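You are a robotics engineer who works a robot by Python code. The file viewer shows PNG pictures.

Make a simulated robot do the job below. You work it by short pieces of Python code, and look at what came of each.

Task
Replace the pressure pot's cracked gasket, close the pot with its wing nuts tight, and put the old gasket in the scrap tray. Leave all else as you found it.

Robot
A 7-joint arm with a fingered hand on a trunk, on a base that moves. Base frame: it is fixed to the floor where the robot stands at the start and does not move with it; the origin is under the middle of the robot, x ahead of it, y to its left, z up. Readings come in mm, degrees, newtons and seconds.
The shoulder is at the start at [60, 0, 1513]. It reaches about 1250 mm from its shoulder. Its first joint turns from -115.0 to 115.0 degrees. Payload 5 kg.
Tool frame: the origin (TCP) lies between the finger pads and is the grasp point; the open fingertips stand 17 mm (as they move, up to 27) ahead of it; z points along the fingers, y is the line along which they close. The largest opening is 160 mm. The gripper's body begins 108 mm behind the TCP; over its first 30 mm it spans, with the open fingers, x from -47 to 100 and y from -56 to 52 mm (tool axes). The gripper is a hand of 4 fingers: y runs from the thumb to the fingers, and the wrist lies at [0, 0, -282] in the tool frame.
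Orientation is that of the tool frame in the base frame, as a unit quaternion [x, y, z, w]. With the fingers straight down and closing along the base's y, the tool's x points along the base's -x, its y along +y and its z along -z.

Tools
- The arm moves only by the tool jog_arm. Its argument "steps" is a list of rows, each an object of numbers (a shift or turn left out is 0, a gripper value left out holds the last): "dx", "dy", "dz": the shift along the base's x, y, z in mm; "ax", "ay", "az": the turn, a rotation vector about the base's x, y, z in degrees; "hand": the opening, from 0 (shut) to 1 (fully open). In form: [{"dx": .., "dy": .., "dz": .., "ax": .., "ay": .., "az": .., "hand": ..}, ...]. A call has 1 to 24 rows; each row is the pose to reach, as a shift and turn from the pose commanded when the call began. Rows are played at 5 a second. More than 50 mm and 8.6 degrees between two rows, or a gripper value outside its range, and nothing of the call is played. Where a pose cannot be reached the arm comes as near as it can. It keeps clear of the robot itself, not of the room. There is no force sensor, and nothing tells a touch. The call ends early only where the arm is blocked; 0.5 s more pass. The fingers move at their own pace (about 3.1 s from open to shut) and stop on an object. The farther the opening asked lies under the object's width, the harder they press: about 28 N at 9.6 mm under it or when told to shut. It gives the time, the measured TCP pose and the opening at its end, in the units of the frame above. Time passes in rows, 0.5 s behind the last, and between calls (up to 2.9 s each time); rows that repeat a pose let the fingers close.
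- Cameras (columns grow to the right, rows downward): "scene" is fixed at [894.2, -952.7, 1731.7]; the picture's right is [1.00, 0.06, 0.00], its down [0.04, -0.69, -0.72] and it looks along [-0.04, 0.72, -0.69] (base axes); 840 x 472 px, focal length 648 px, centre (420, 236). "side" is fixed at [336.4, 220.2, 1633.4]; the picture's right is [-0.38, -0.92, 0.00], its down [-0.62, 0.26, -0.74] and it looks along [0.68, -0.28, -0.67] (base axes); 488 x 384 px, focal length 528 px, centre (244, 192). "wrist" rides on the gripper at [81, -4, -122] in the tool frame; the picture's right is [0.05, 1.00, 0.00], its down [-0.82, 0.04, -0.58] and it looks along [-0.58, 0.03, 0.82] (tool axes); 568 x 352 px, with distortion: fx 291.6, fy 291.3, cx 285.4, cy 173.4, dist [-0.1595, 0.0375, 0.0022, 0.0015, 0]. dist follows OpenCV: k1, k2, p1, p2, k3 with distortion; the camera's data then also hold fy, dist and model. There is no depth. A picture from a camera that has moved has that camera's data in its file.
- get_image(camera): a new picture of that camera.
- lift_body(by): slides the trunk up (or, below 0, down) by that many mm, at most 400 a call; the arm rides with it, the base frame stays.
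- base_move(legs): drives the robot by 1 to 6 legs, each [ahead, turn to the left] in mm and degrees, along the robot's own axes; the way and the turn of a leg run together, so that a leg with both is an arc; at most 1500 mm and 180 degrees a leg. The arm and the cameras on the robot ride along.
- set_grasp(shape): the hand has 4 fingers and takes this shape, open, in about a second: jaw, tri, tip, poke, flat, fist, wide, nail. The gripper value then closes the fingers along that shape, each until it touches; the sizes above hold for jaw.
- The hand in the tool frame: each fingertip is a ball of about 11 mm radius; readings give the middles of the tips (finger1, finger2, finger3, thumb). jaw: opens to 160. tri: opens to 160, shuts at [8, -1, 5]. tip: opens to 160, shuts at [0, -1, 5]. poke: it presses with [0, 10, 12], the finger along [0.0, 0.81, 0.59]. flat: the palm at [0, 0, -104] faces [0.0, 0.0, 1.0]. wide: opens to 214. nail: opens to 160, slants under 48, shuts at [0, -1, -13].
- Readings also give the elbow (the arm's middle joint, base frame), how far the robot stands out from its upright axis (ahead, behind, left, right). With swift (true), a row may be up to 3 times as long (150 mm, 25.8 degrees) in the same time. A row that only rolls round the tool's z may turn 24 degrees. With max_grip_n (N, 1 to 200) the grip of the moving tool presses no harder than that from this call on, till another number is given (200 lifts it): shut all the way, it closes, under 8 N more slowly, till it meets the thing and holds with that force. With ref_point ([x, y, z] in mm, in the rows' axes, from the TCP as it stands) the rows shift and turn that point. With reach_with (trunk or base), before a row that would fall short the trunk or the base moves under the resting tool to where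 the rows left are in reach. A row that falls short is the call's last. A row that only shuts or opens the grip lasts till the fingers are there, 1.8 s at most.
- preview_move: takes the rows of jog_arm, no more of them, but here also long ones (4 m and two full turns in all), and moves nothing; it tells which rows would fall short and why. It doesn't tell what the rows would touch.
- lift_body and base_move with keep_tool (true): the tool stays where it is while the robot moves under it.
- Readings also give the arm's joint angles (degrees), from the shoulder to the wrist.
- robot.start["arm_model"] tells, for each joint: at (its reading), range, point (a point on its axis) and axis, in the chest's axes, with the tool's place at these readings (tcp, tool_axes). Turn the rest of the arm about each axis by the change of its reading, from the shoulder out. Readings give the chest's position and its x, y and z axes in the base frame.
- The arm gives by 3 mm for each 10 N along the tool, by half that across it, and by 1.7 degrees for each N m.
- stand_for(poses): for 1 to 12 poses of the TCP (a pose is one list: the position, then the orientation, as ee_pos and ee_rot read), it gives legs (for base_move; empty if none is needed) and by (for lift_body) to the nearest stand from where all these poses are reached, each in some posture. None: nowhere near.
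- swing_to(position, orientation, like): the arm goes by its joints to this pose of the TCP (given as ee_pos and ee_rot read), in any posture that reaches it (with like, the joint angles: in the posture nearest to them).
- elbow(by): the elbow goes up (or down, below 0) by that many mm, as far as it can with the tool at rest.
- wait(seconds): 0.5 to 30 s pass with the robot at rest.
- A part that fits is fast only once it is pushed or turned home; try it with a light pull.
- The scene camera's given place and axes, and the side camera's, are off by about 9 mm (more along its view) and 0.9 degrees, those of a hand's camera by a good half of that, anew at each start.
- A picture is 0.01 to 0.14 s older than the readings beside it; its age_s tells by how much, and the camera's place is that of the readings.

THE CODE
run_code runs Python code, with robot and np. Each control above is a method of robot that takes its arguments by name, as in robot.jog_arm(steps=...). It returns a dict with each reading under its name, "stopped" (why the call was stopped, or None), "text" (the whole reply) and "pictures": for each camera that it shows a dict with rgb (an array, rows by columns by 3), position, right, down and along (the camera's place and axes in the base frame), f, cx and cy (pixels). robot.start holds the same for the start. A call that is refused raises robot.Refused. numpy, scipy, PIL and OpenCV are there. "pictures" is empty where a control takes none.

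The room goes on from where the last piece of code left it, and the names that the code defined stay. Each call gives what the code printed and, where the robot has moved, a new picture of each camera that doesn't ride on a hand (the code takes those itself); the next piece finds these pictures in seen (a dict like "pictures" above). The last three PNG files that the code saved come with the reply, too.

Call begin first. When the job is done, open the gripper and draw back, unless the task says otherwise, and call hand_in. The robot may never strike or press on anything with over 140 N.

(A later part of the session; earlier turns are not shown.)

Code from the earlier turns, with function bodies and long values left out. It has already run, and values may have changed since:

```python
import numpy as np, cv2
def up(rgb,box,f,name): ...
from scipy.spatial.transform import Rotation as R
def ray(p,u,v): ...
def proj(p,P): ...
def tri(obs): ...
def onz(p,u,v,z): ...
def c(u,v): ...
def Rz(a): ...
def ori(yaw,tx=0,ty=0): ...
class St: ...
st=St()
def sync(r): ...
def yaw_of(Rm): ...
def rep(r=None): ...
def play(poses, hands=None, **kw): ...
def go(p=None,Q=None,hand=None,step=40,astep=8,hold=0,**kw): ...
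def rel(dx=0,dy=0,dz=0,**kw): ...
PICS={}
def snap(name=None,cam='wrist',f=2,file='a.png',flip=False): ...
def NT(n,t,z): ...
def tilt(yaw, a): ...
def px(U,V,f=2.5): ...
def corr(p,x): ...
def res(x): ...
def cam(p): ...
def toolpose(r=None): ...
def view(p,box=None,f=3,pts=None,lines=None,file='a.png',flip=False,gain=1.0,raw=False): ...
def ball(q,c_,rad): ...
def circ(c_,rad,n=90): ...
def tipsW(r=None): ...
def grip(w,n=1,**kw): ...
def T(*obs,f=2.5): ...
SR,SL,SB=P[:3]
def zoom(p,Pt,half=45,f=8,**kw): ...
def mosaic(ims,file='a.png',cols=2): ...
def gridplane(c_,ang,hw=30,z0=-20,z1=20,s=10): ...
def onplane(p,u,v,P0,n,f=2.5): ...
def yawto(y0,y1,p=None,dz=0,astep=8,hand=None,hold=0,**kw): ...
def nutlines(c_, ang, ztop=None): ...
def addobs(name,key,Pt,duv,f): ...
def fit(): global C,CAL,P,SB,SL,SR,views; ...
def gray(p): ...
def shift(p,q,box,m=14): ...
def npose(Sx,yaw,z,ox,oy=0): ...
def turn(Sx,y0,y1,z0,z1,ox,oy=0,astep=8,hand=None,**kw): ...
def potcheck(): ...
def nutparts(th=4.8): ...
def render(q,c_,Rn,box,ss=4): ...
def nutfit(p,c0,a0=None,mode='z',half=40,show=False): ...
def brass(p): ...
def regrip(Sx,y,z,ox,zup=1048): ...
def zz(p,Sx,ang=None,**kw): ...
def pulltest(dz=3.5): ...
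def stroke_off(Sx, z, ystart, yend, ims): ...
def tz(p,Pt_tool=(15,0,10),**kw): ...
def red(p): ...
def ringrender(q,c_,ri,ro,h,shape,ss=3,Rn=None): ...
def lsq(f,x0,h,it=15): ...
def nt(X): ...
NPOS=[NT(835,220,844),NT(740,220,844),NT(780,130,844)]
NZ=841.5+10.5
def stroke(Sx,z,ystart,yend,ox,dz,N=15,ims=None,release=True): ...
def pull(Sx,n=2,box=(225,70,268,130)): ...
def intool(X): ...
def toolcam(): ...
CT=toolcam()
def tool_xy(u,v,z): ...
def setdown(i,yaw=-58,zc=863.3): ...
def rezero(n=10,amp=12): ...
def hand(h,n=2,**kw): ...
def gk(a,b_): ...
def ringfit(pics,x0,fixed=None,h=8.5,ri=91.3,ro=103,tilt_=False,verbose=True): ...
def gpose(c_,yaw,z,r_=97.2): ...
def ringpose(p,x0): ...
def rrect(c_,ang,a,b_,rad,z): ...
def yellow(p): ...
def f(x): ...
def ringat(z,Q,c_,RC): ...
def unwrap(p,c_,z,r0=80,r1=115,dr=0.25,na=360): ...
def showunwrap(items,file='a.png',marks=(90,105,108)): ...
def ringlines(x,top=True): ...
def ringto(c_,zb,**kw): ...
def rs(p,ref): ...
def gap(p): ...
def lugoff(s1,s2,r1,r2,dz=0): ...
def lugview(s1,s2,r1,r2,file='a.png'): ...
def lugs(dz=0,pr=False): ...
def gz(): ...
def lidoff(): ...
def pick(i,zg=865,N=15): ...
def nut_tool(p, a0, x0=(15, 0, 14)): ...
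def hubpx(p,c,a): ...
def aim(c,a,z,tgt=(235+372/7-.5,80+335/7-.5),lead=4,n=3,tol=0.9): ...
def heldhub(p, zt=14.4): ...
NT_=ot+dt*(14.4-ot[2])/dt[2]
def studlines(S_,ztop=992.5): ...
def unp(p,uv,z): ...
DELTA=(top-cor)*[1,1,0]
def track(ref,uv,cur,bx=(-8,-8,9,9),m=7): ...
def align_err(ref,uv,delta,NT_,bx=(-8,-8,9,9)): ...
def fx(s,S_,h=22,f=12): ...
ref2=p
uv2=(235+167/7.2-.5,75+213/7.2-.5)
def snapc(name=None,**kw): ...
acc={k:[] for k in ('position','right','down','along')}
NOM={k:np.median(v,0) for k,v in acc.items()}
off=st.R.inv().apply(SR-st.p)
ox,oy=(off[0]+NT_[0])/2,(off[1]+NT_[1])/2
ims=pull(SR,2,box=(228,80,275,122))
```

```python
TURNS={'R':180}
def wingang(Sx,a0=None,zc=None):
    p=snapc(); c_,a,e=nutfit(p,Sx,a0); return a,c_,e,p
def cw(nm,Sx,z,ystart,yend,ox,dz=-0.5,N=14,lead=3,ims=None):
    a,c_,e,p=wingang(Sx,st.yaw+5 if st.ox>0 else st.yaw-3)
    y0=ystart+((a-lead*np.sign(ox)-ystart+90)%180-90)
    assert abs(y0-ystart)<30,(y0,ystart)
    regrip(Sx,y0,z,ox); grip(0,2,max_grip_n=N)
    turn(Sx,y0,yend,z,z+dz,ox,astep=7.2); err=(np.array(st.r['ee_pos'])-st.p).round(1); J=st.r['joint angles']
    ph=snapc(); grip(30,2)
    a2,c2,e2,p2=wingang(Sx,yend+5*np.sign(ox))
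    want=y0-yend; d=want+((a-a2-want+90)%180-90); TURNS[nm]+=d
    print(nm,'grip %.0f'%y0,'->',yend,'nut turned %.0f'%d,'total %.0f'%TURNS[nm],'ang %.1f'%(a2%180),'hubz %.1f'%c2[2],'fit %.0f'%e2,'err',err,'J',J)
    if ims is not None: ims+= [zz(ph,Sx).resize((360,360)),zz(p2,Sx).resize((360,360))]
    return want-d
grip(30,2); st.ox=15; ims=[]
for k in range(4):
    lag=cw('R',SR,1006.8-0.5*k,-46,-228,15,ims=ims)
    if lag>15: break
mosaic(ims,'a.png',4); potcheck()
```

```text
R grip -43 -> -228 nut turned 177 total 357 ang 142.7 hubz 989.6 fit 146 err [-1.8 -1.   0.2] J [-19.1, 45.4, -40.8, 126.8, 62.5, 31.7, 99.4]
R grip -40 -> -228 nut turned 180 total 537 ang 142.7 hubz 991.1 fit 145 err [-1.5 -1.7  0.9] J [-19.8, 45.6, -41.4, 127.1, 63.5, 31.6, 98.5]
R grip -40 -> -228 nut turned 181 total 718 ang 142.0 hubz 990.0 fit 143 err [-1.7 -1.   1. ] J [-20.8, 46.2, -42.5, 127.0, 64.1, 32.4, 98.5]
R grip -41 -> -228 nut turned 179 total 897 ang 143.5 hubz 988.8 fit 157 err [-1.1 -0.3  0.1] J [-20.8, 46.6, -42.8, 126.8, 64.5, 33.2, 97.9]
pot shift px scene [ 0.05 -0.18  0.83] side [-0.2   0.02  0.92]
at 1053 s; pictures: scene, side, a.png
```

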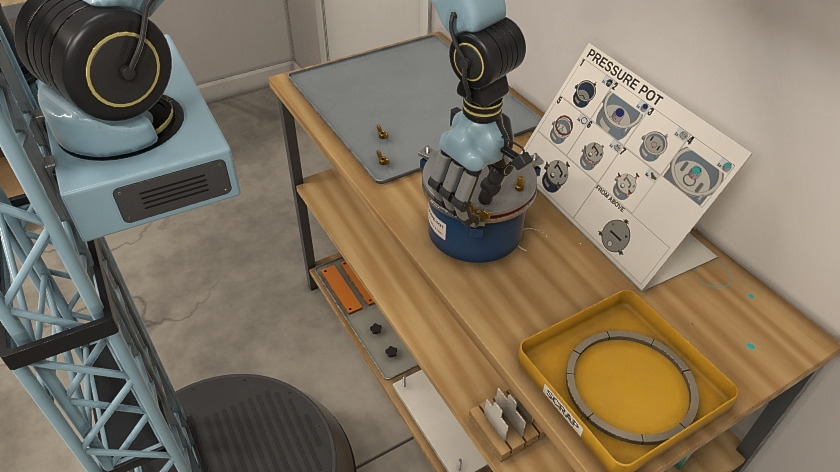

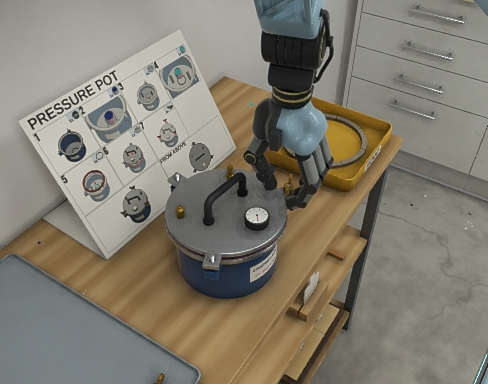

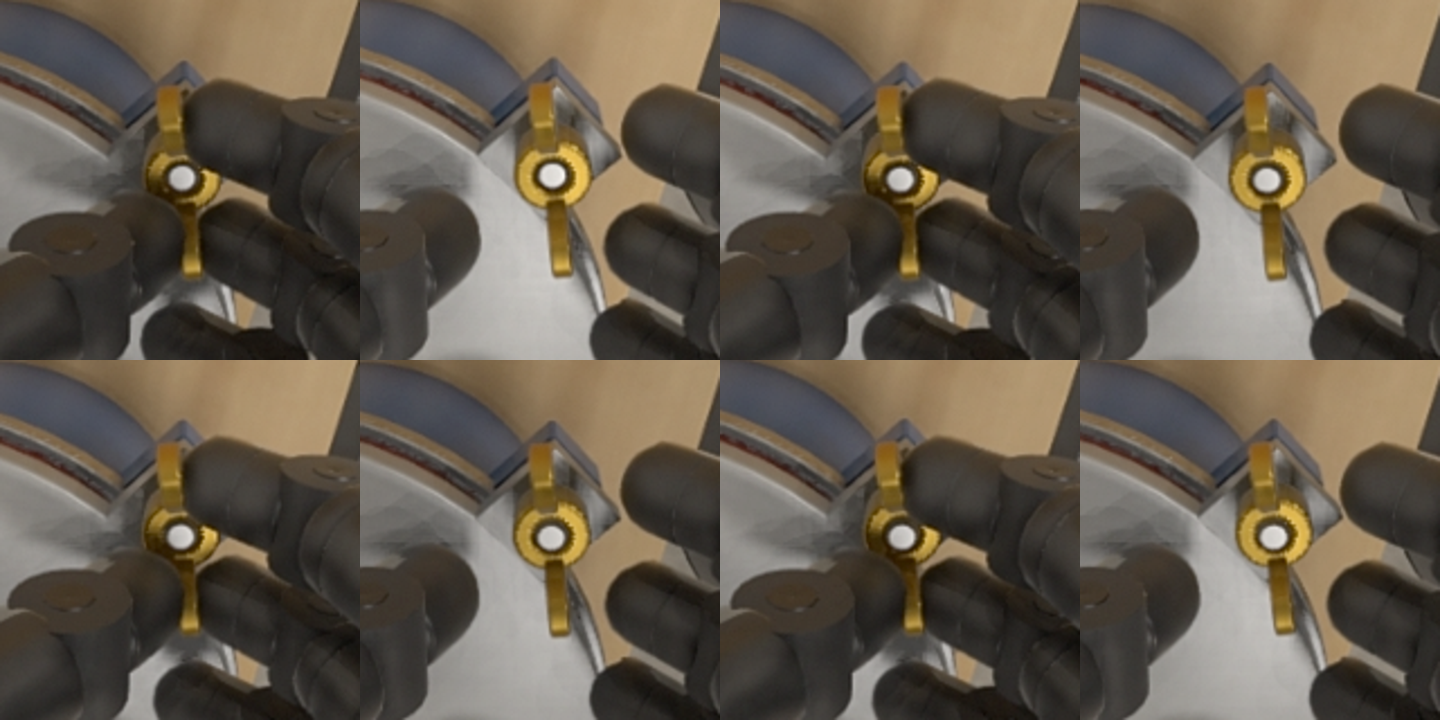

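```python
def lead_now(Sx):
    p=snapc(); c_,a,e=nutfit(p,Sx,st.yaw+3*np.sign(st.ox)); return (a-st.yaw+90)%180-90,p
def creep(nm,Sx,z,ystart,yend,ox,N=14,stepd=20,lim=7,lead=3,fast=0):
    a,c_,e,p=wingang(Sx,st.yaw+5 if st.ox>0 else st.yaw-3)
    y0=ystart+((a-lead*np.sign(ox)-ystart+90)%180-90)
    print('wing %.1f grip at %.1f'%(a%180,y0))
    regrip(Sx,y0,z,ox); grip(0,2,max_grip_n=N)
    l0,p=lead_now(Sx); ims=[zz(p,Sx).resize((360,360))]; y=y0; stalled=False; print('lead0 %.1f'%l0)
    while y>yend+1:
        y1=max(yend,y-(fast if (fast and y==y0) else stepd)); turn(Sx,y,y1,z,z,ox,astep=6); y=y1
        l,p=lead_now(Sx); Rm=R.from_quat(st.r['ee_rot']); re=(Rm*st.R.inv()).as_rotvec(degrees=True)
        print(' yaw %.0f lead %.1f'%(y,l),'rerr',re.round(1),'err',(np.array(st.r['ee_pos'])-st.p).round(1),'w',st.r['gripper_width']); ims.append(zz(p,Sx).resize((360,360)))
        if l-l0>lim: stalled=True; break
    grip(30,2); a2,c2,e2,p2=wingang(Sx,y+l); ims.append(zz(p2,Sx).resize((360,360)))
    want=y0-y; d=want+((a-a2-want+90)%180-90); TURNS[nm]+=d
    print(nm,'nut turned %.0f of %.0f'%(d,want),'total %.0f'%TURNS[nm],'ang %.1f'%(a2%180),'stalled',stalled)
    mosaic(ims[-12:],'a.png',4); return stalled
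creep('R',SR,1005,-46,-228,15,fast=90)
```

```text
wing 144.5 grip at -38.5
lead0 7.2
 yaw -129 lead 10.1 rerr [ 0.1  0.  -0.1] err [ 0.3 -0.2  0.9] w 0.0
 yaw -149 lead 10.3 rerr [-0.  -0.3 -0. ] err [0.5 0.9 0.5] w 0.0
 yaw -169 lead 10.2 rerr [-0.2 -0.  -0.2] err [-0.1 -0.5 -0.8] w 0.0
 yaw -189 lead 10.7 rerr [ 0.1  0.1 -0.3] err [ 0.4 -1.1 -0.2] w 0.0
 yaw -209 lead 10.7 rerr [-0.3 -0.1 -0.2] err [-1.1 -1.5  0.1] w 0.0
 yaw -228 lead 9.9 rerr [-0.2  0.2 -0.4] err [-0.4 -1.4  0.4] w 0.0
R nut turned 183 of 189 total 1079 ang 141.9 stalled False
at 1071 s; pictures: scene, side, a.png
```

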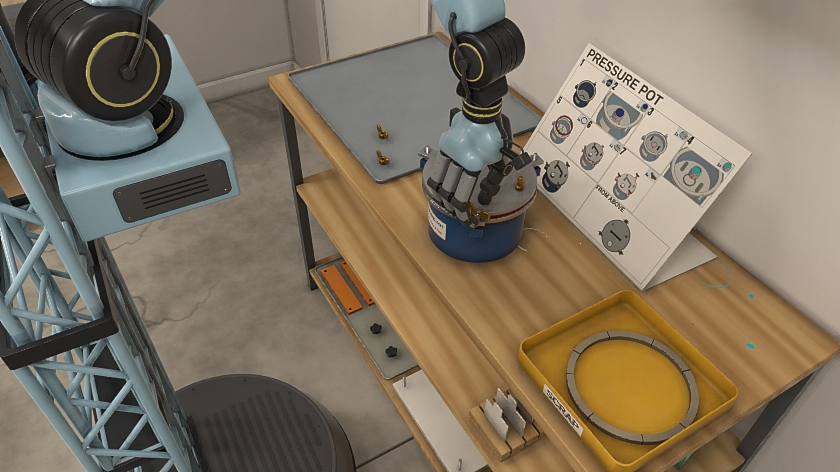

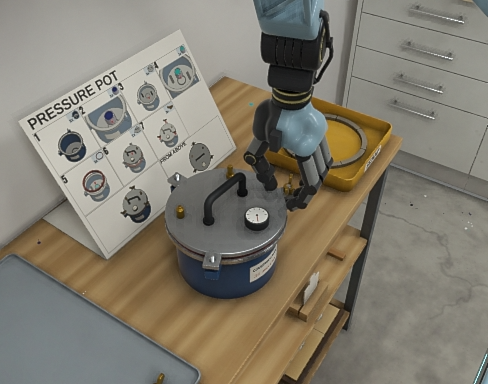

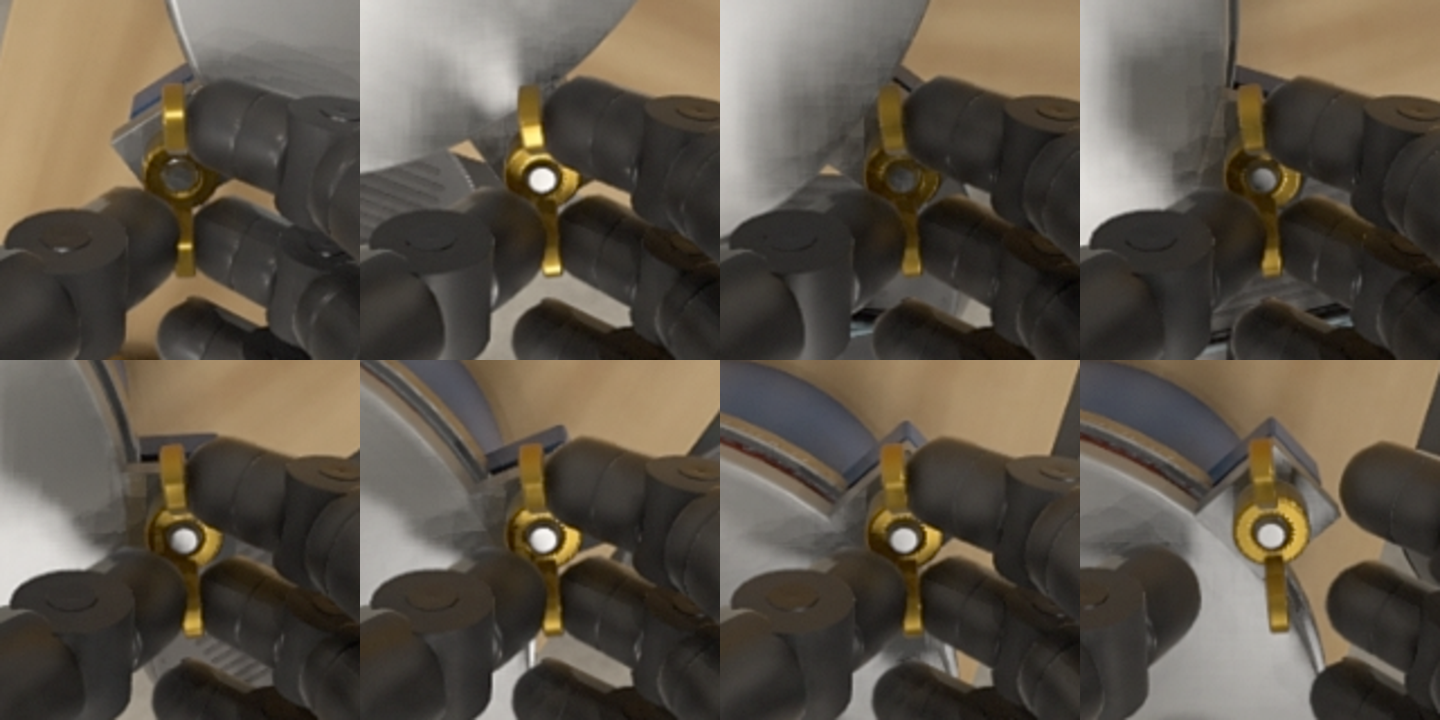

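```python
def shiftgrip(Sx,y,z,ox):
    go(*npose(Sx,st.yaw,1033,st.ox),step=25)
    if abs(y-st.yaw)>30: go(*npose(Sx,st.yaw,1048,0)); yawto(st.yaw,y,astep=22)
    go(*npose(Sx,y,1030,ox)); go(*npose(Sx,y,z,ox),step=10,hold=1); st.ox=ox; st.yaw=y
def tighten(nm,Sx,ystart,z=1004.5,N=15,stepd=8,maxd=64,lim=9,a=None):
    a,c_,e,p=wingang(Sx,a)
    y0=ystart+((a+2-ystart+90)%180-90); print('wing %.1f grip at %.1f'%(a%180,y0))
    shiftgrip(Sx,y0,z,-15); ims=[zz(snapc(),Sx).resize((360,360))]; grip(0,2,max_grip_n=N)
    l0,p=lead_now(Sx); ims.append(zz(p,Sx).resize((360,360))); y=y0; stalled=False; print('lead0 %.1f'%l0)
    while y>y0-maxd+1:
        turn(Sx,y,y-stepd,z,z,-15,astep=4); y-=stepd
        l,p=lead_now(Sx); Rm=R.from_quat(st.r['ee_rot']); re=(Rm*st.R.inv()).as_rotvec(degrees=True)
        print(' yaw %.0f lead %.1f wing %.1f'%(y,l,(y+l)%180),'rerr',re.round(1),'err',(np.array(st.r['ee_pos'])-st.p).round(1),'w',st.r['gripper_width']); ims.append(zz(p,Sx).resize((360,360)))
        if l-l0>lim: stalled=True; break
    grip(30,2); a2,c2,e2,p2=wingang(Sx,y+l); ims.append(zz(p2,Sx).resize((360,360)))
    want=y0-y; d=want+((a-a2-want+90)%180-90); TURNS[nm]+=d
    print(nm,'nut turned %.0f of %.0f'%(d,want),'total %.0f'%TURNS[nm],'ang %.1f'%(a2%180),'stalled',stalled)
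    mosaic(ims[-12:],'a.png',4); return stalled
tighten('R',SR,-218,maxd=48); potcheck()
```

```text
wing 141.8 grip at -216.2
lead0 -5.3
 yaw -224 lead -6.2 wing 129.6 rerr [-0.1  0.1  0.4] err [-0.7 -1.  -0.5] w 0.0
 yaw -232 lead -6.6 wing 121.2 rerr [-0.   0.3  0.2] err [-1.8 -1.2  0. ] w 0.0
 yaw -240 lead -6.9 wing 113.0 rerr [-0.1  0.2  0.2] err [-1.  -0.6  0. ] w 0.0
 yaw -248 lead -6.7 wing 105.1 rerr [-0.1  0.2  0.2] err [-0.5  0.6 -0.1] w 0.0
 yaw -256 lead -6.3 wing 97.5 rerr [-0.1  0.1  0.1] err [ 0.1 -1.   0.3] w 0.0
 yaw -264 lead -6.2 wing 89.6 rerr [-0.1  0.2  0.2] err [-1.1  0.7  0.9] w 0.0
R nut turned 52 of 48 total 1131 ang 89.9 stalled False
pot shift px scene [ 0.05 -0.18  0.76] side [-0.23 -0.    0.92]
at 1083 s; pictures: scene, side, a.png
```

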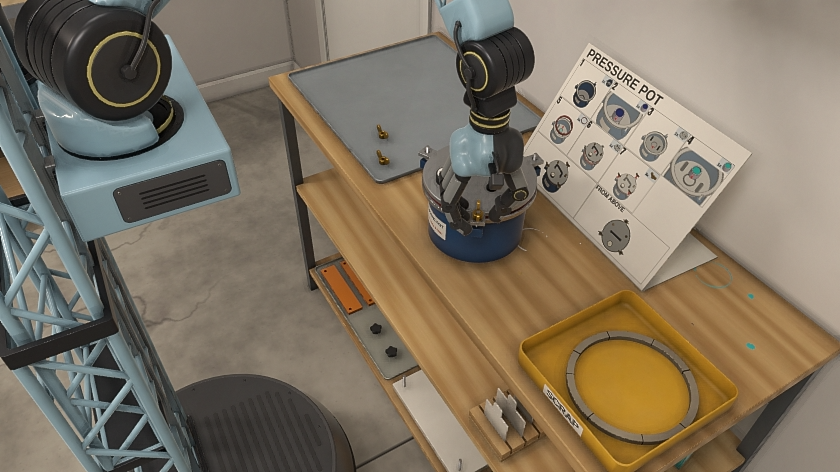

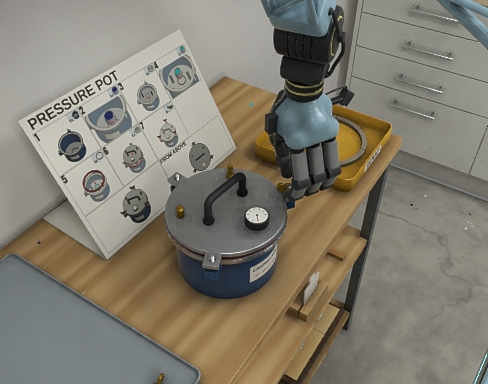

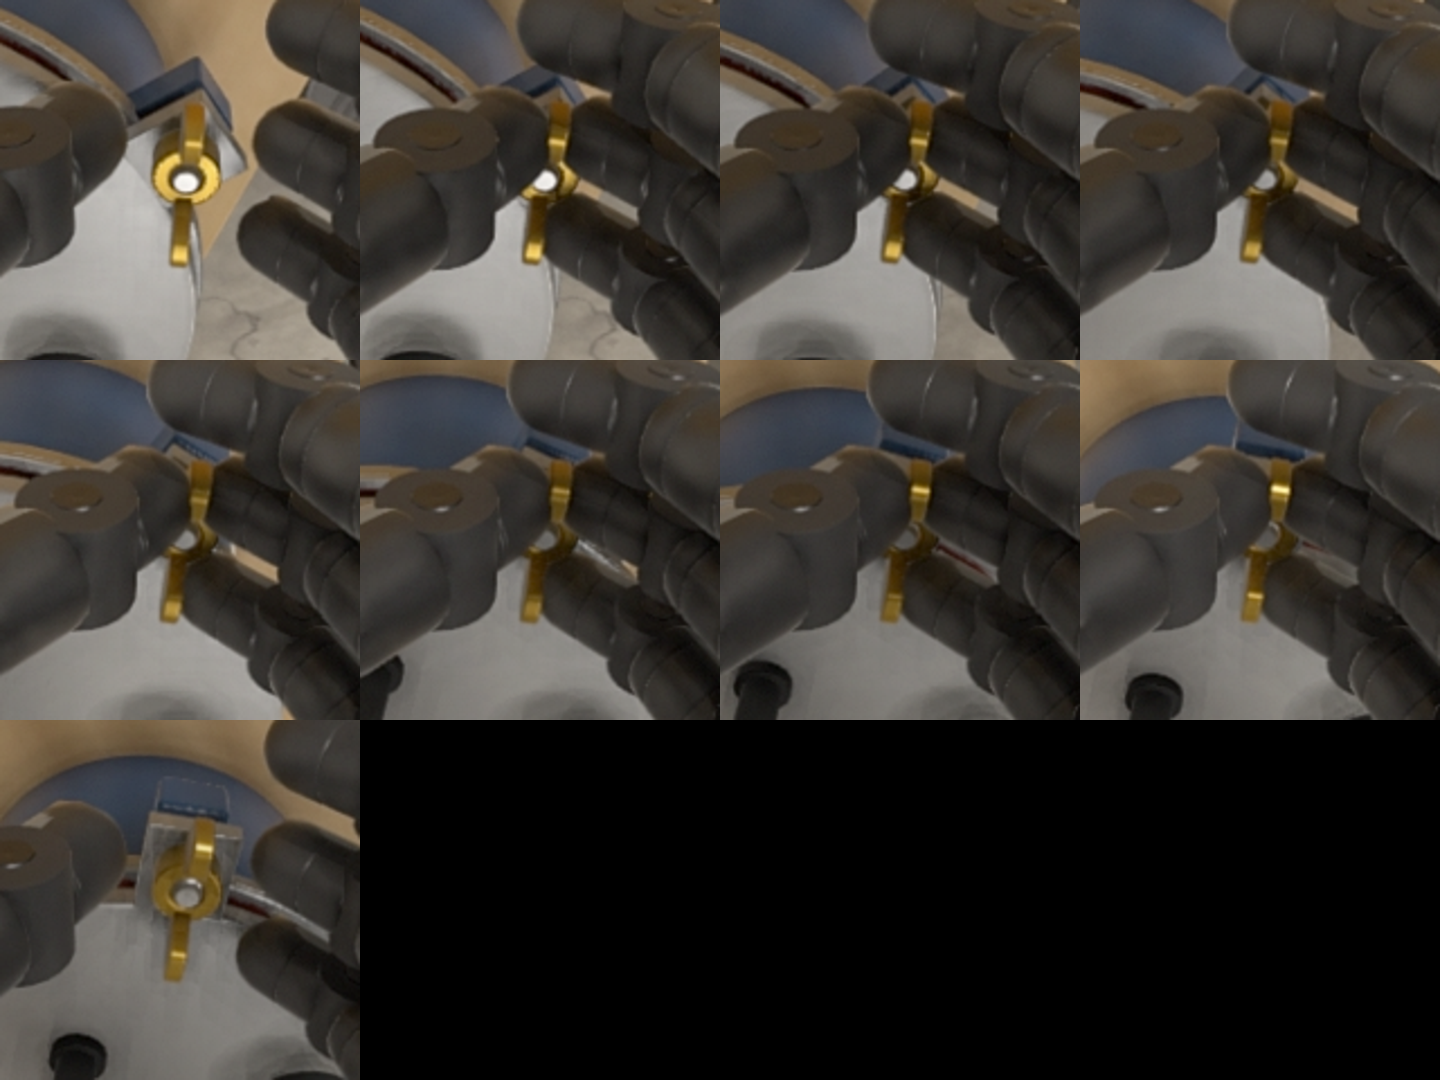

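```python
creep('R',SR,1004.7,-93,-250,15,stepd=15); potcheck()
```

```text
wing 90.0 grip at -93.0
lead0 5.1
 yaw -108 lead 12.5 rerr [ 0.1 -0.1 -0.2] err [ 0.6 -0.7  0.1] w 0.1
R nut turned 6 of 15 total 1137 ang 84.2 stalled True
pot shift px scene [ 0.2  -0.04  0.78] side [-0.23 -0.01  0.93]
at 1093 s; pictures: scene, side, a.png
```

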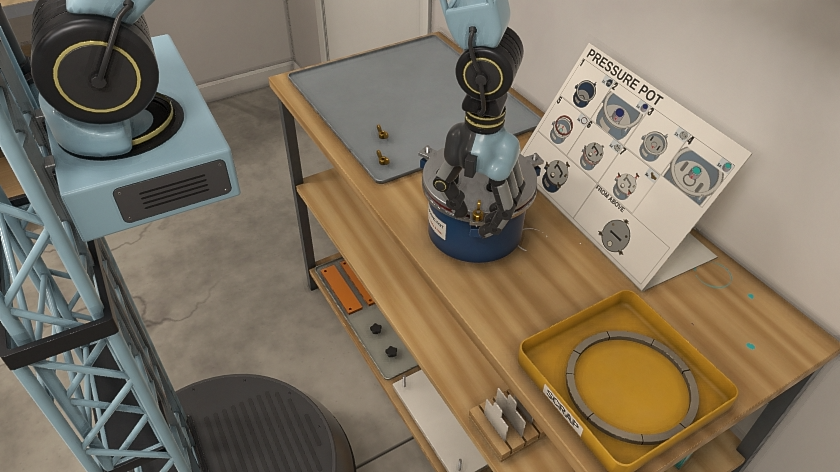

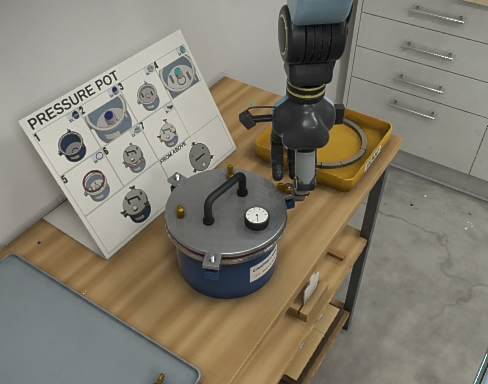

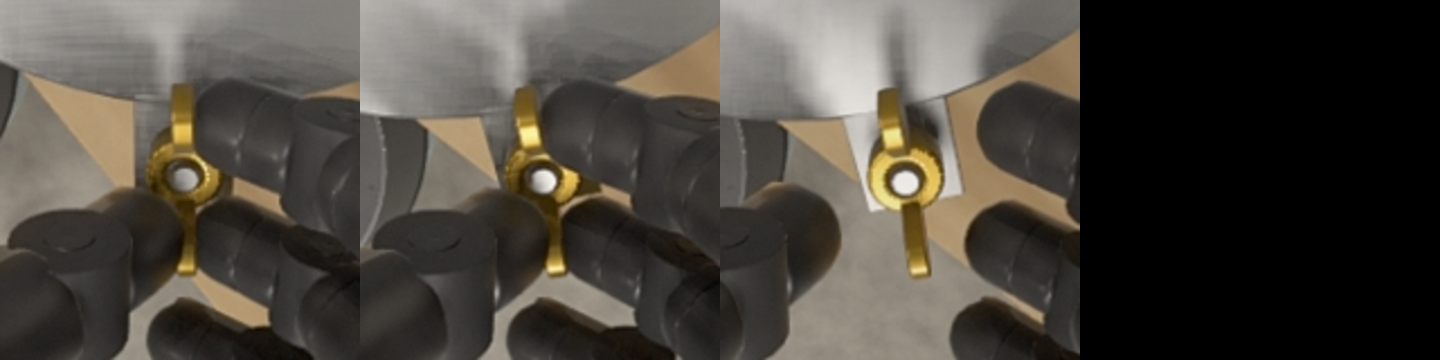

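```python
def runon(nm,Sx,z,yend,N=14,stepd=10,lim=16.5,a=None):
    # hand already round the wings with ox=+15
    a,c_,e,p=wingang(Sx,st.yaw+8); y0=st.yaw
    grip(0,2,max_grip_n=N); l,p=lead_now(Sx); print('lead0 %.1f'%l); ims=[zz(p,Sx).resize((360,360))]; y=y0; stalled=False
    while y>yend+1:
        y1=max(yend,y-stepd); turn(Sx,y,y1,z,z,15,astep=5); y=y1
        l,p=lead_now(Sx); Rm=R.from_quat(st.r['ee_rot']); re=(Rm*st.R.inv()).as_rotvec(degrees=True)
        print(' yaw %.0f lead %.1f wing %.1f'%(y,l,(y+l)%180),'rerr',re.round(1),'err',(np.array(st.r['ee_pos'])-st.p).round(1),'w',st.r['gripper_width']); ims.append(zz(p,Sx).resize((360,360)))
        if l>lim: stalled=True; break
    grip(30,2); a2,c2,e2,p2=wingang(Sx,y+l); ims.append(zz(p2,Sx).resize((360,360)))
    want=y0-y; d=want+((a-a2-want+90)%180-90); TURNS[nm]+=d
    print(nm,'nut turned %.0f of %.0f'%(d,want),'total %.0f'%TURNS[nm],'ang %.1f'%(a2%180),'stalled',stalled)
    mosaic(ims[-12:],'a.png',4); return stalled
runon('R',SR,1004.7,-250); potcheck()
```

```text
lead0 12.4
 yaw -118 lead 20.9 wing 82.9 rerr [ 0.1 -0.2 -0.3] err [2.3 0.7 0.8] w 0.0
R nut turned 1 of 10 total 1138 ang 83.4 stalled True
pot shift px scene [ 0.21 -0.07  0.81] side [-0.23 -0.01  0.93]
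at 1098 s; pictures: scene, side, a.png
```

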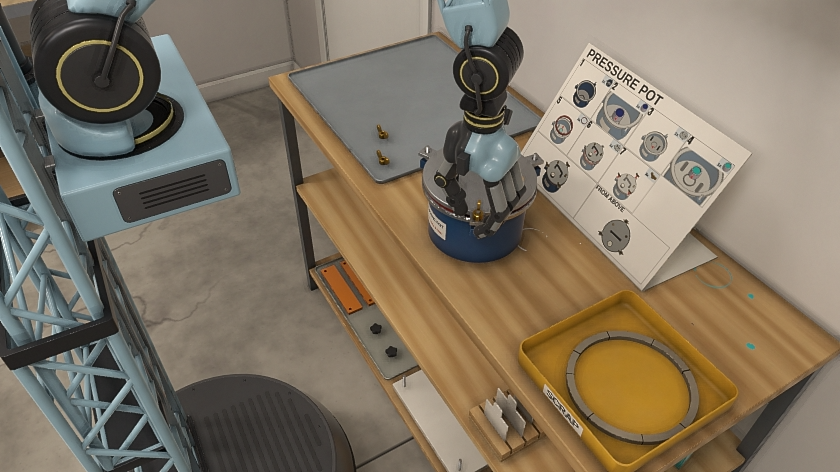

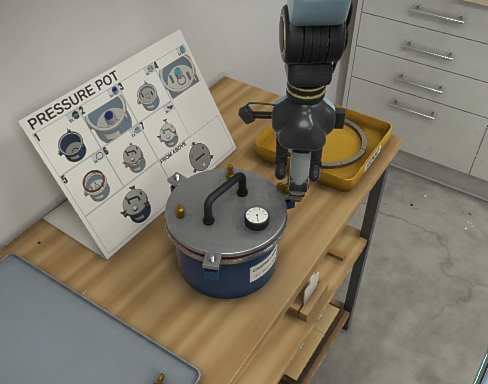

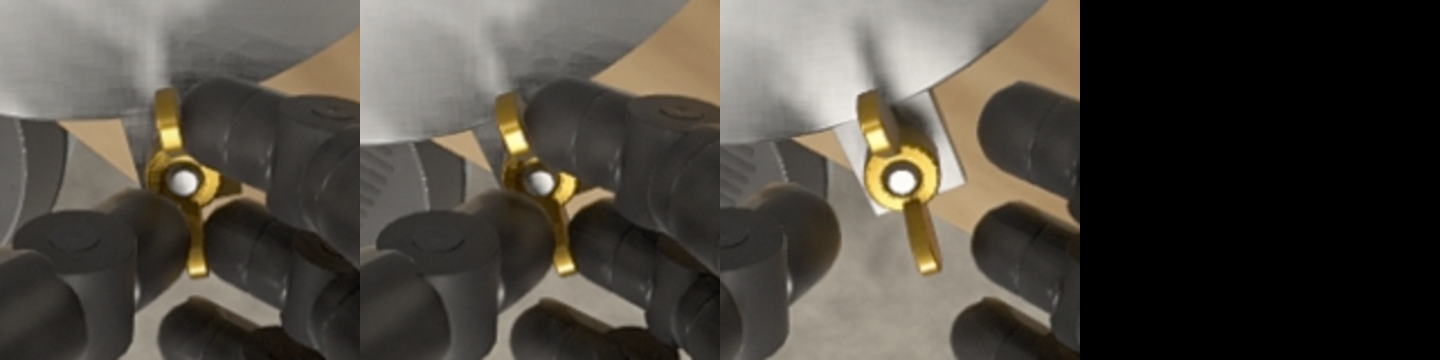

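```python
def pick2(i,zg=866.5):
    go(*npose([st.p[0],st.p[1]],st.yaw,1085,0),step=20)
    yawto(st.yaw,-56,p=npose(NPOS[i],-56,1085,15)[0],astep=8)
    go(*npose(NPOS[i],-56,900,15),step=30,hold=2); rep()
    p=snapc(); c_,a,e=nutfit(p,[*NPOS[i][:2],NZ],126,mode='xy'); print('nut',c_.round(1),round(a,1),round(e))
    go(*npose(c_,a-184,878,15.5,-0.5),step=12,hold=1); st.yaw=a-184
    p=snapc(); c_,a,e=nutfit(p,c_,a,mode='xy'); print('nut',c_.round(1),round(a,1),round(e))
    p1=aim(c_,a,zg,n=4,tol=1.2)
    grip(8,2); pa=snapc(); grip(0,2,max_grip_n=12); rep(); p2=snapc(); zreal=st.r['ee_pos'][2]
    rel(dz=8,step=4); rel(dz=22,step=10,hold=1); p3=snapc('carry%d'%i); st.ox=15
    print('slip',shift(p2,p3,(272,90,300,140),m=8))
    mosaic([view(x,(235,80,335,180),f=7,file=None,gain=1.3) for x in (p1,p2,p3,PICS['carry0'])],'a.png',2)
    return p3
print(st.r['joint angles'])
p3=pick2(1)
```

```text
[2.5, 38.2, -17.8, 127.3, 35.4, 19.0, 9.4]
t 1103.5 pos [753.4, 190.5, 901.4] err [1.  0.2 1.4] yaw -56.1 rerr [-0.1 -0.1 -0.1] w 30.1 J [-27.3, 50.3, -3.9, 119.7, 16.3, 10.5, 6.7]  
nut [742.1 203.1 852. ] 128.8 219
nut [742. 204. 852.] 128.9 227
hub px err [-0.5  3.8] lead 4.8 zerr 0.8
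hub px err [-1.2  2.2] lead 3.9 zerr -1.1
hub px err [0.3 0.5] lead 4.9 zerr -1.0
t 1109.7 pos [751.4, 189.4, 865.4] err [-0.7  0.3 -1.1] yaw -55.4 rerr [-0.2 -0.  -0.3] w 0.1 J [-26.4, 54.3, -2.7, 118.2, 16.1, 7.8, 6.1]  
slip [-0.42  0.08  0.86]
at 1112 s; pictures: scene, side, a.png
```

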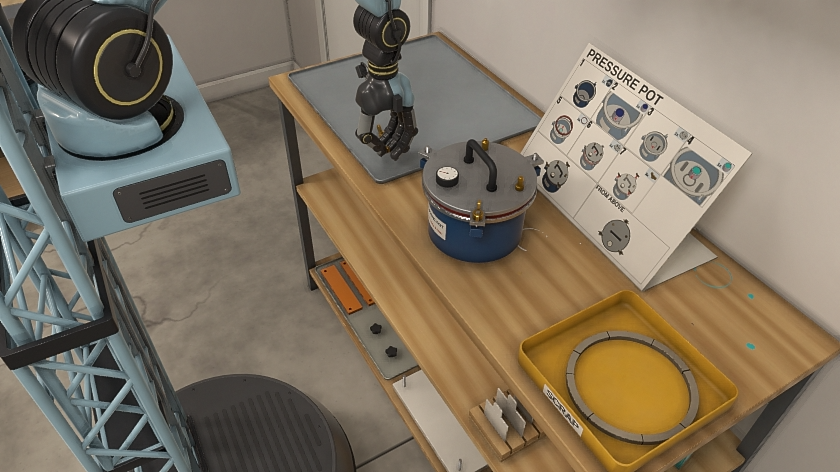

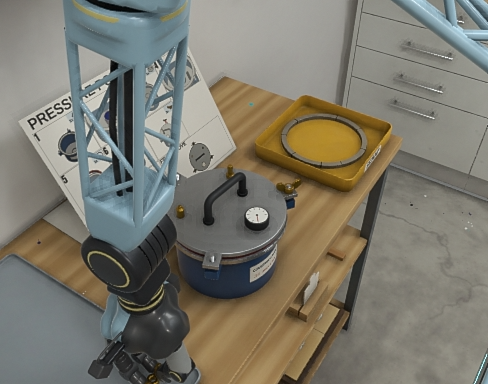

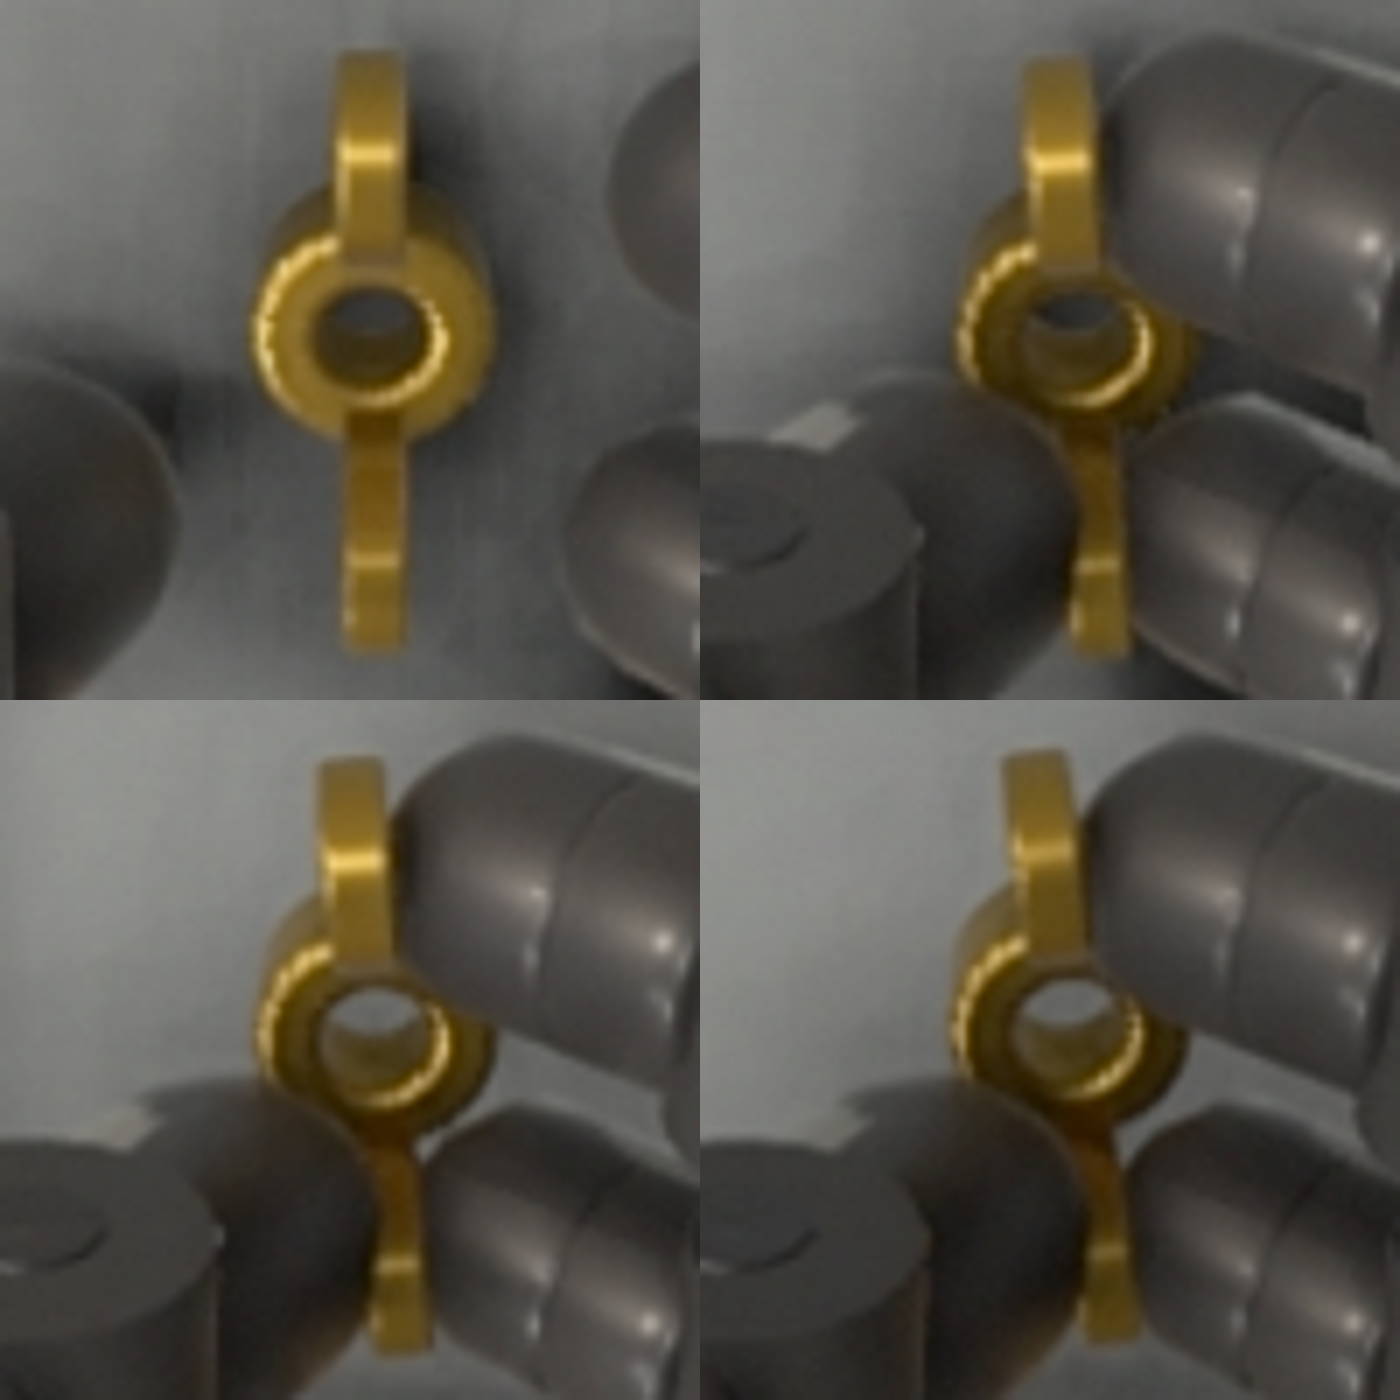

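```python
def hubtool(p,uv,zt):
    o_,d_=ray(cam(p),*uv); p0,Q=p['cmd']; ot=Q.inv().apply(o_-p0); dt=Q.inv().apply(d_); return ot+dt*(zt-ot[2])/dt[2]
NT_=hubtool(p3,(288.5,128.2),13.6); print(NT_, hubtool(p3,(287.6,126.8),14.4))
go([st.p[0],st.p[1],1070],step=25)
Y=-100
yawto(st.yaw,Y,p=npose(SL,Y,1070,NT_[0],NT_[1])[0],astep=8)
go(*npose(SL,Y,1035,NT_[0]+18,NT_[1]),step=15,hold=2); rep(); a=snapc('L1')
go(*npose(SL,Y,1024,NT_[0],NT_[1]),step=6,hold=2); rep(); b=snapc('L2')
rows=[]
for y in np.arange(Y-15,-285,-15):
    pp,QQ=npose(SL,y,1024,15); d=pp-st.p; rv=(QQ*st.R.inv()).as_rotvec(degrees=True)
    rows.append(dict(dx=d[0],dy=d[1],dz=d[2],ax=rv[0],ay=rv[1],az=rv[2]))
print(robot.preview_move(steps=[{k:float(v) for k,v in r.items()} for r in rows])['text'])
box2=(225,40,345,160)
mosaic([view(x,box2,f=6,file=None,gain=1.2,lines=L_) for x in (a,b) for L_ in (None,studlines(SL))],'a.png',2)
```

```text
[16.1147916   0.56294067 13.6       ] [16.52785173  0.04555329 14.4       ]
t 1116.5 pos [842.8, 28.9, 1034.5] err [ 0.1 -1.3 -0.5] yaw -100.2 rerr [-0.1  0.2 -0.2] w 0.1 J [-18.6, 33.3, -16.7, 130.4, 27.8, 19.8, 20.2]  
t 1117.7 pos [846.3, 47.1, 1023.7] err [ 0.5 -0.8 -0.3] yaw -100.1 rerr [-0.2  0.1 -0.1] w 0.1 J [-19.6, 35.2, -16.3, 128.4, 28.2, 19.9, 21.4]  
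every row is in reach
fingertips at the last pose, as now bent (base frame): [[838.0, 51.0, 1018.0], [840.0, 81.0, 1017.0], [852.0, 109.0, 1020.0], [863.0, 77.0, 1020.0]]
at 1118 s; pictures: scene, side, a.png
```

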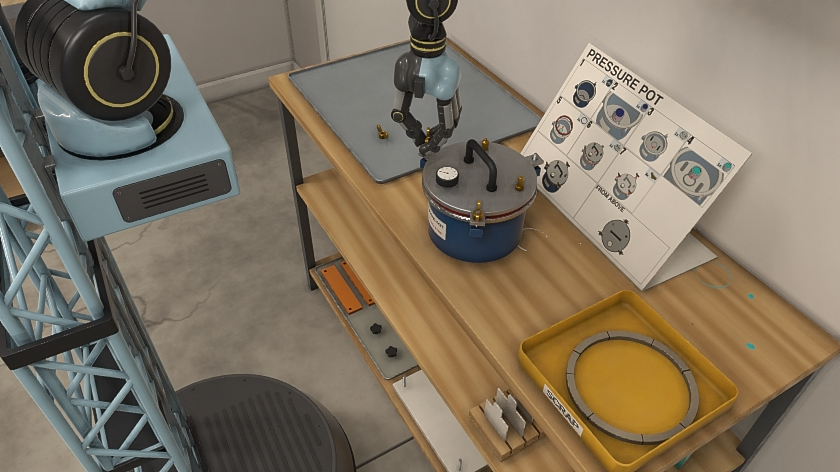

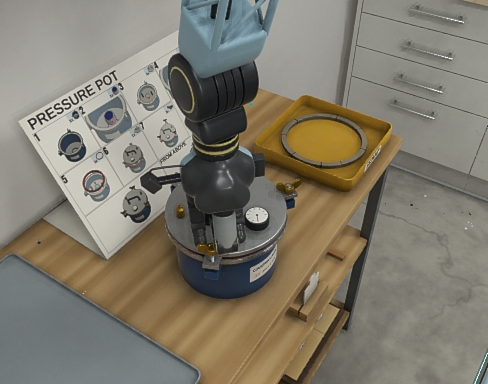

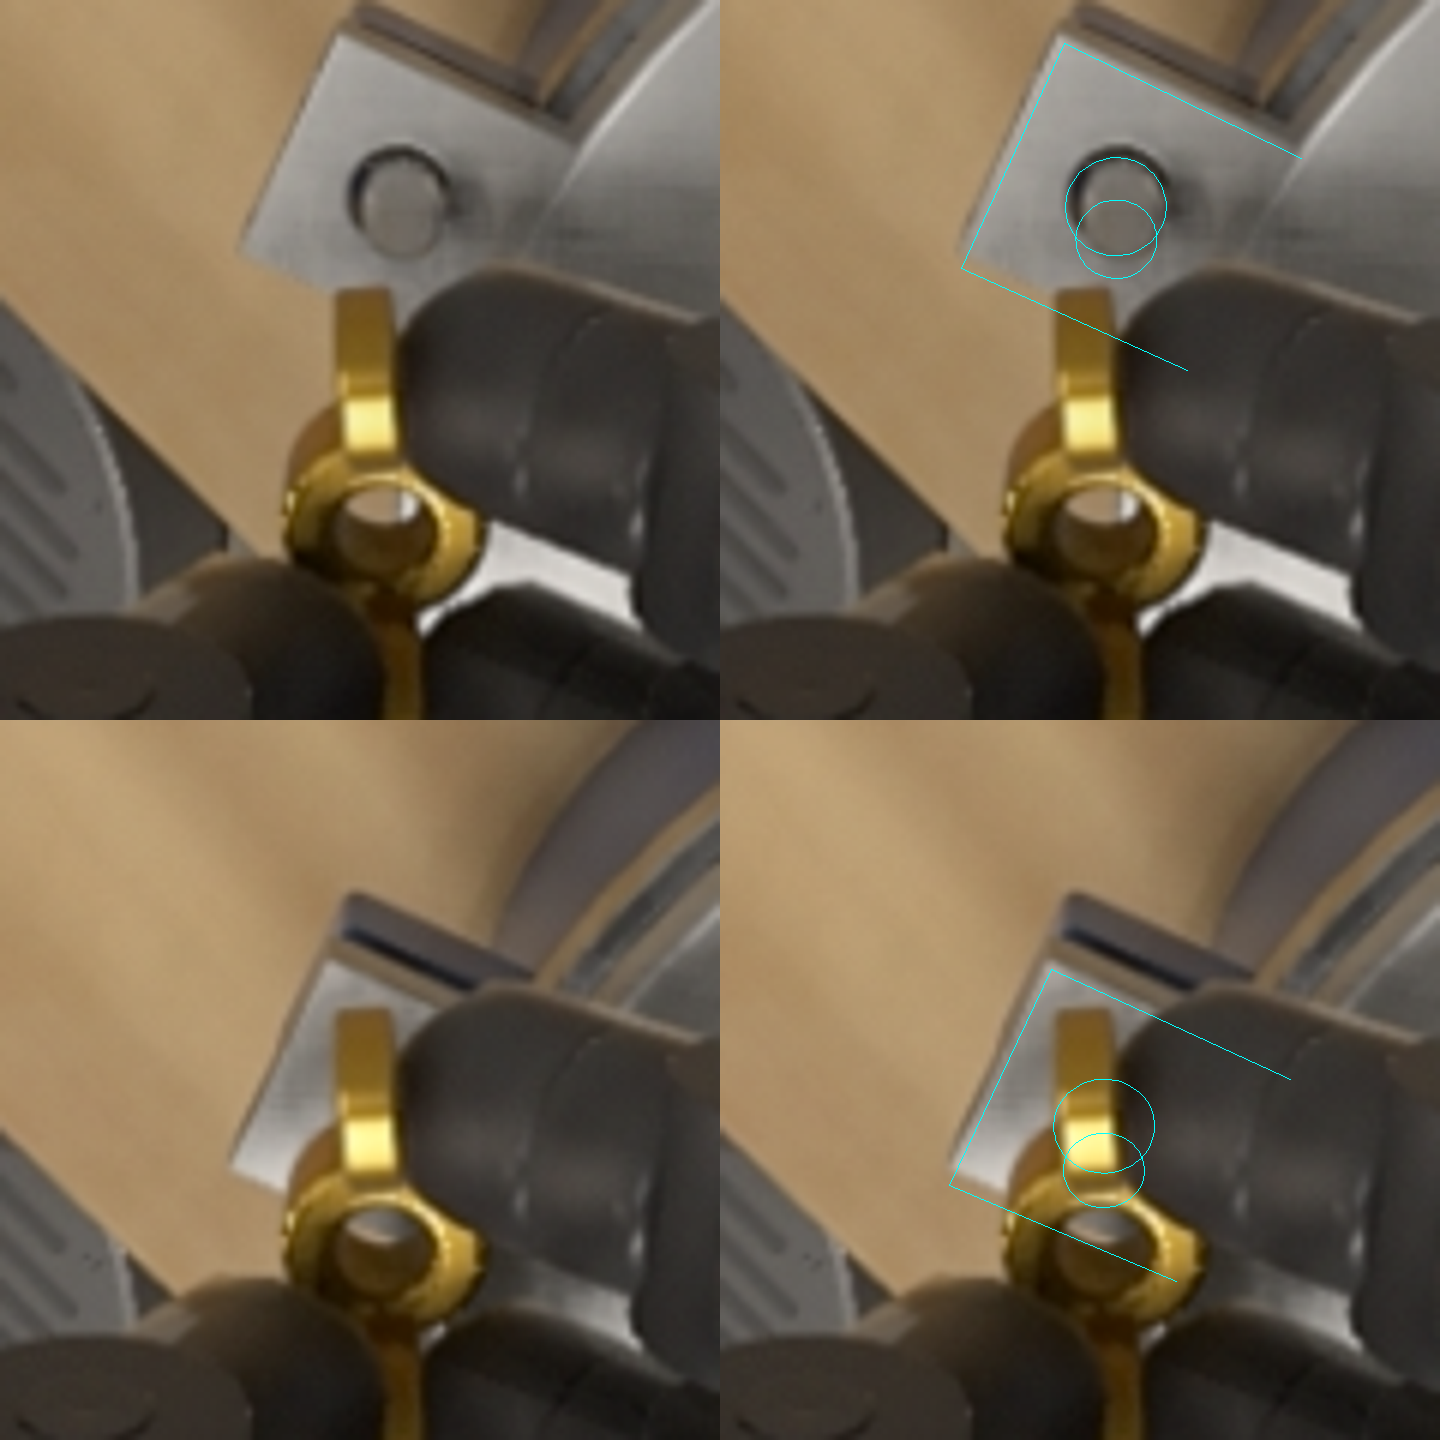

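```python
top=unp(a,(291.7,76.5),992.5); hole=unp(a,(291.2,71.8),981.2); cor=unp(a,(264.5,81.0),981.2)
print(top.round(2),hole.round(2),cor.round(2),(top-SL).round(2))
DELTA=((top+hole)/2-cor)*[1,1,0]; CARRY=b; ref2=b; uv2=(262.8,113.7); BXC=(-7,-9,8,7)
def put_on(Sx,fxcam='side'):
    ims=[]
    def pic(p):
        s2=snap(None,fxcam,file=None); ims.extend([view(p,(235,75,335,175),f=3.6,file=None,gain=1.2),fx(s2,Sx).resize((360,360))])
    e,p,sn=align_err(ref2,uv2,DELTA,NT_,bx=BXC)
    z0=992.5+10+NT_[2]
    go([*(st.p+0.7*e)[:2],z0+3],step=4,hold=1)
    for k in range(4):
        e,p,sn=align_err(ref2,uv2,DELTA,NT_,bx=BXC)
        if np.linalg.norm(e)<0.6: break
        go(st.p+0.55*e,hold=1)
    pic(p)
    for dz in (1,-1,-2.5,-4,-5.5):
        go([*(st.p+0.3*e)[:2],z0+dz],hold=1); e,p,sn=align_err(ref2,uv2,DELTA,NT_,bx=BXC); pic(p)
        if np.hypot(*sn[:2])>1.2: print('nut shifts'); break
    mosaic(ims,'a.png',4)
put_on(SL)
```

```text
[849.98  65.45 992.5 ] [849.72  65.14 981.2 ] [832.27  61.15 981.2 ] [0.81 1.76 0.95]
z 1024.0 corner [262.8 113.7] q 1.00 err tool [1.83 0.57] zerr -0.3 nut [0. 0. 1.]
z 1019.1 corner [263.9 119.1] q 0.49 err tool [0.37 1.66] zerr 0.2 nut [0.02 0.01 0.97]
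z 1019.1 corner [263.6 121.2] q 0.52 err tool [-1.04  1.5 ] zerr -0.3 nut [ 0.17 -0.17  0.96]
z 1019.1 corner [263.7 121.2] q 0.51 err tool [-1.05  1.54] zerr 0.1 nut [ 0.17 -0.18  0.95]
z 1019.1 corner [263.4 123. ] q 0.38 err tool [-2.32  1.41] zerr -0.1 nut [ 0.19 -0.15  0.94]
z 1017.1 corner [247.8 111. ] q 0.37 err tool [ 6.18 -8.1 ] zerr -1.3 nut [0.32 0.17 0.94]
z 1015.1 corner [251.8 115.2] q 0.30 err tool [ 4.41 -5.45] zerr 1.0 nut [0.02 0.06 0.97]
z 1013.6 corner [263.6 129.7] q 0.37 err tool [-4.19  1.96] zerr -1.5 nut [-0.04 -0.11  0.97]
z 1012.1 corner [252.8 116.7] q 0.37 err tool [ 4.82 -4.52] zerr -0.7 nut [ 0.02 -0.15  0.96]
z 1010.6 corner [264.4 130.7] q 0.21 err tool [-3.32  2.7 ] zerr -0.1 nut [ 0.01 -0.19  0.95]
at 1124 s; pictures: scene, side, a.png
```

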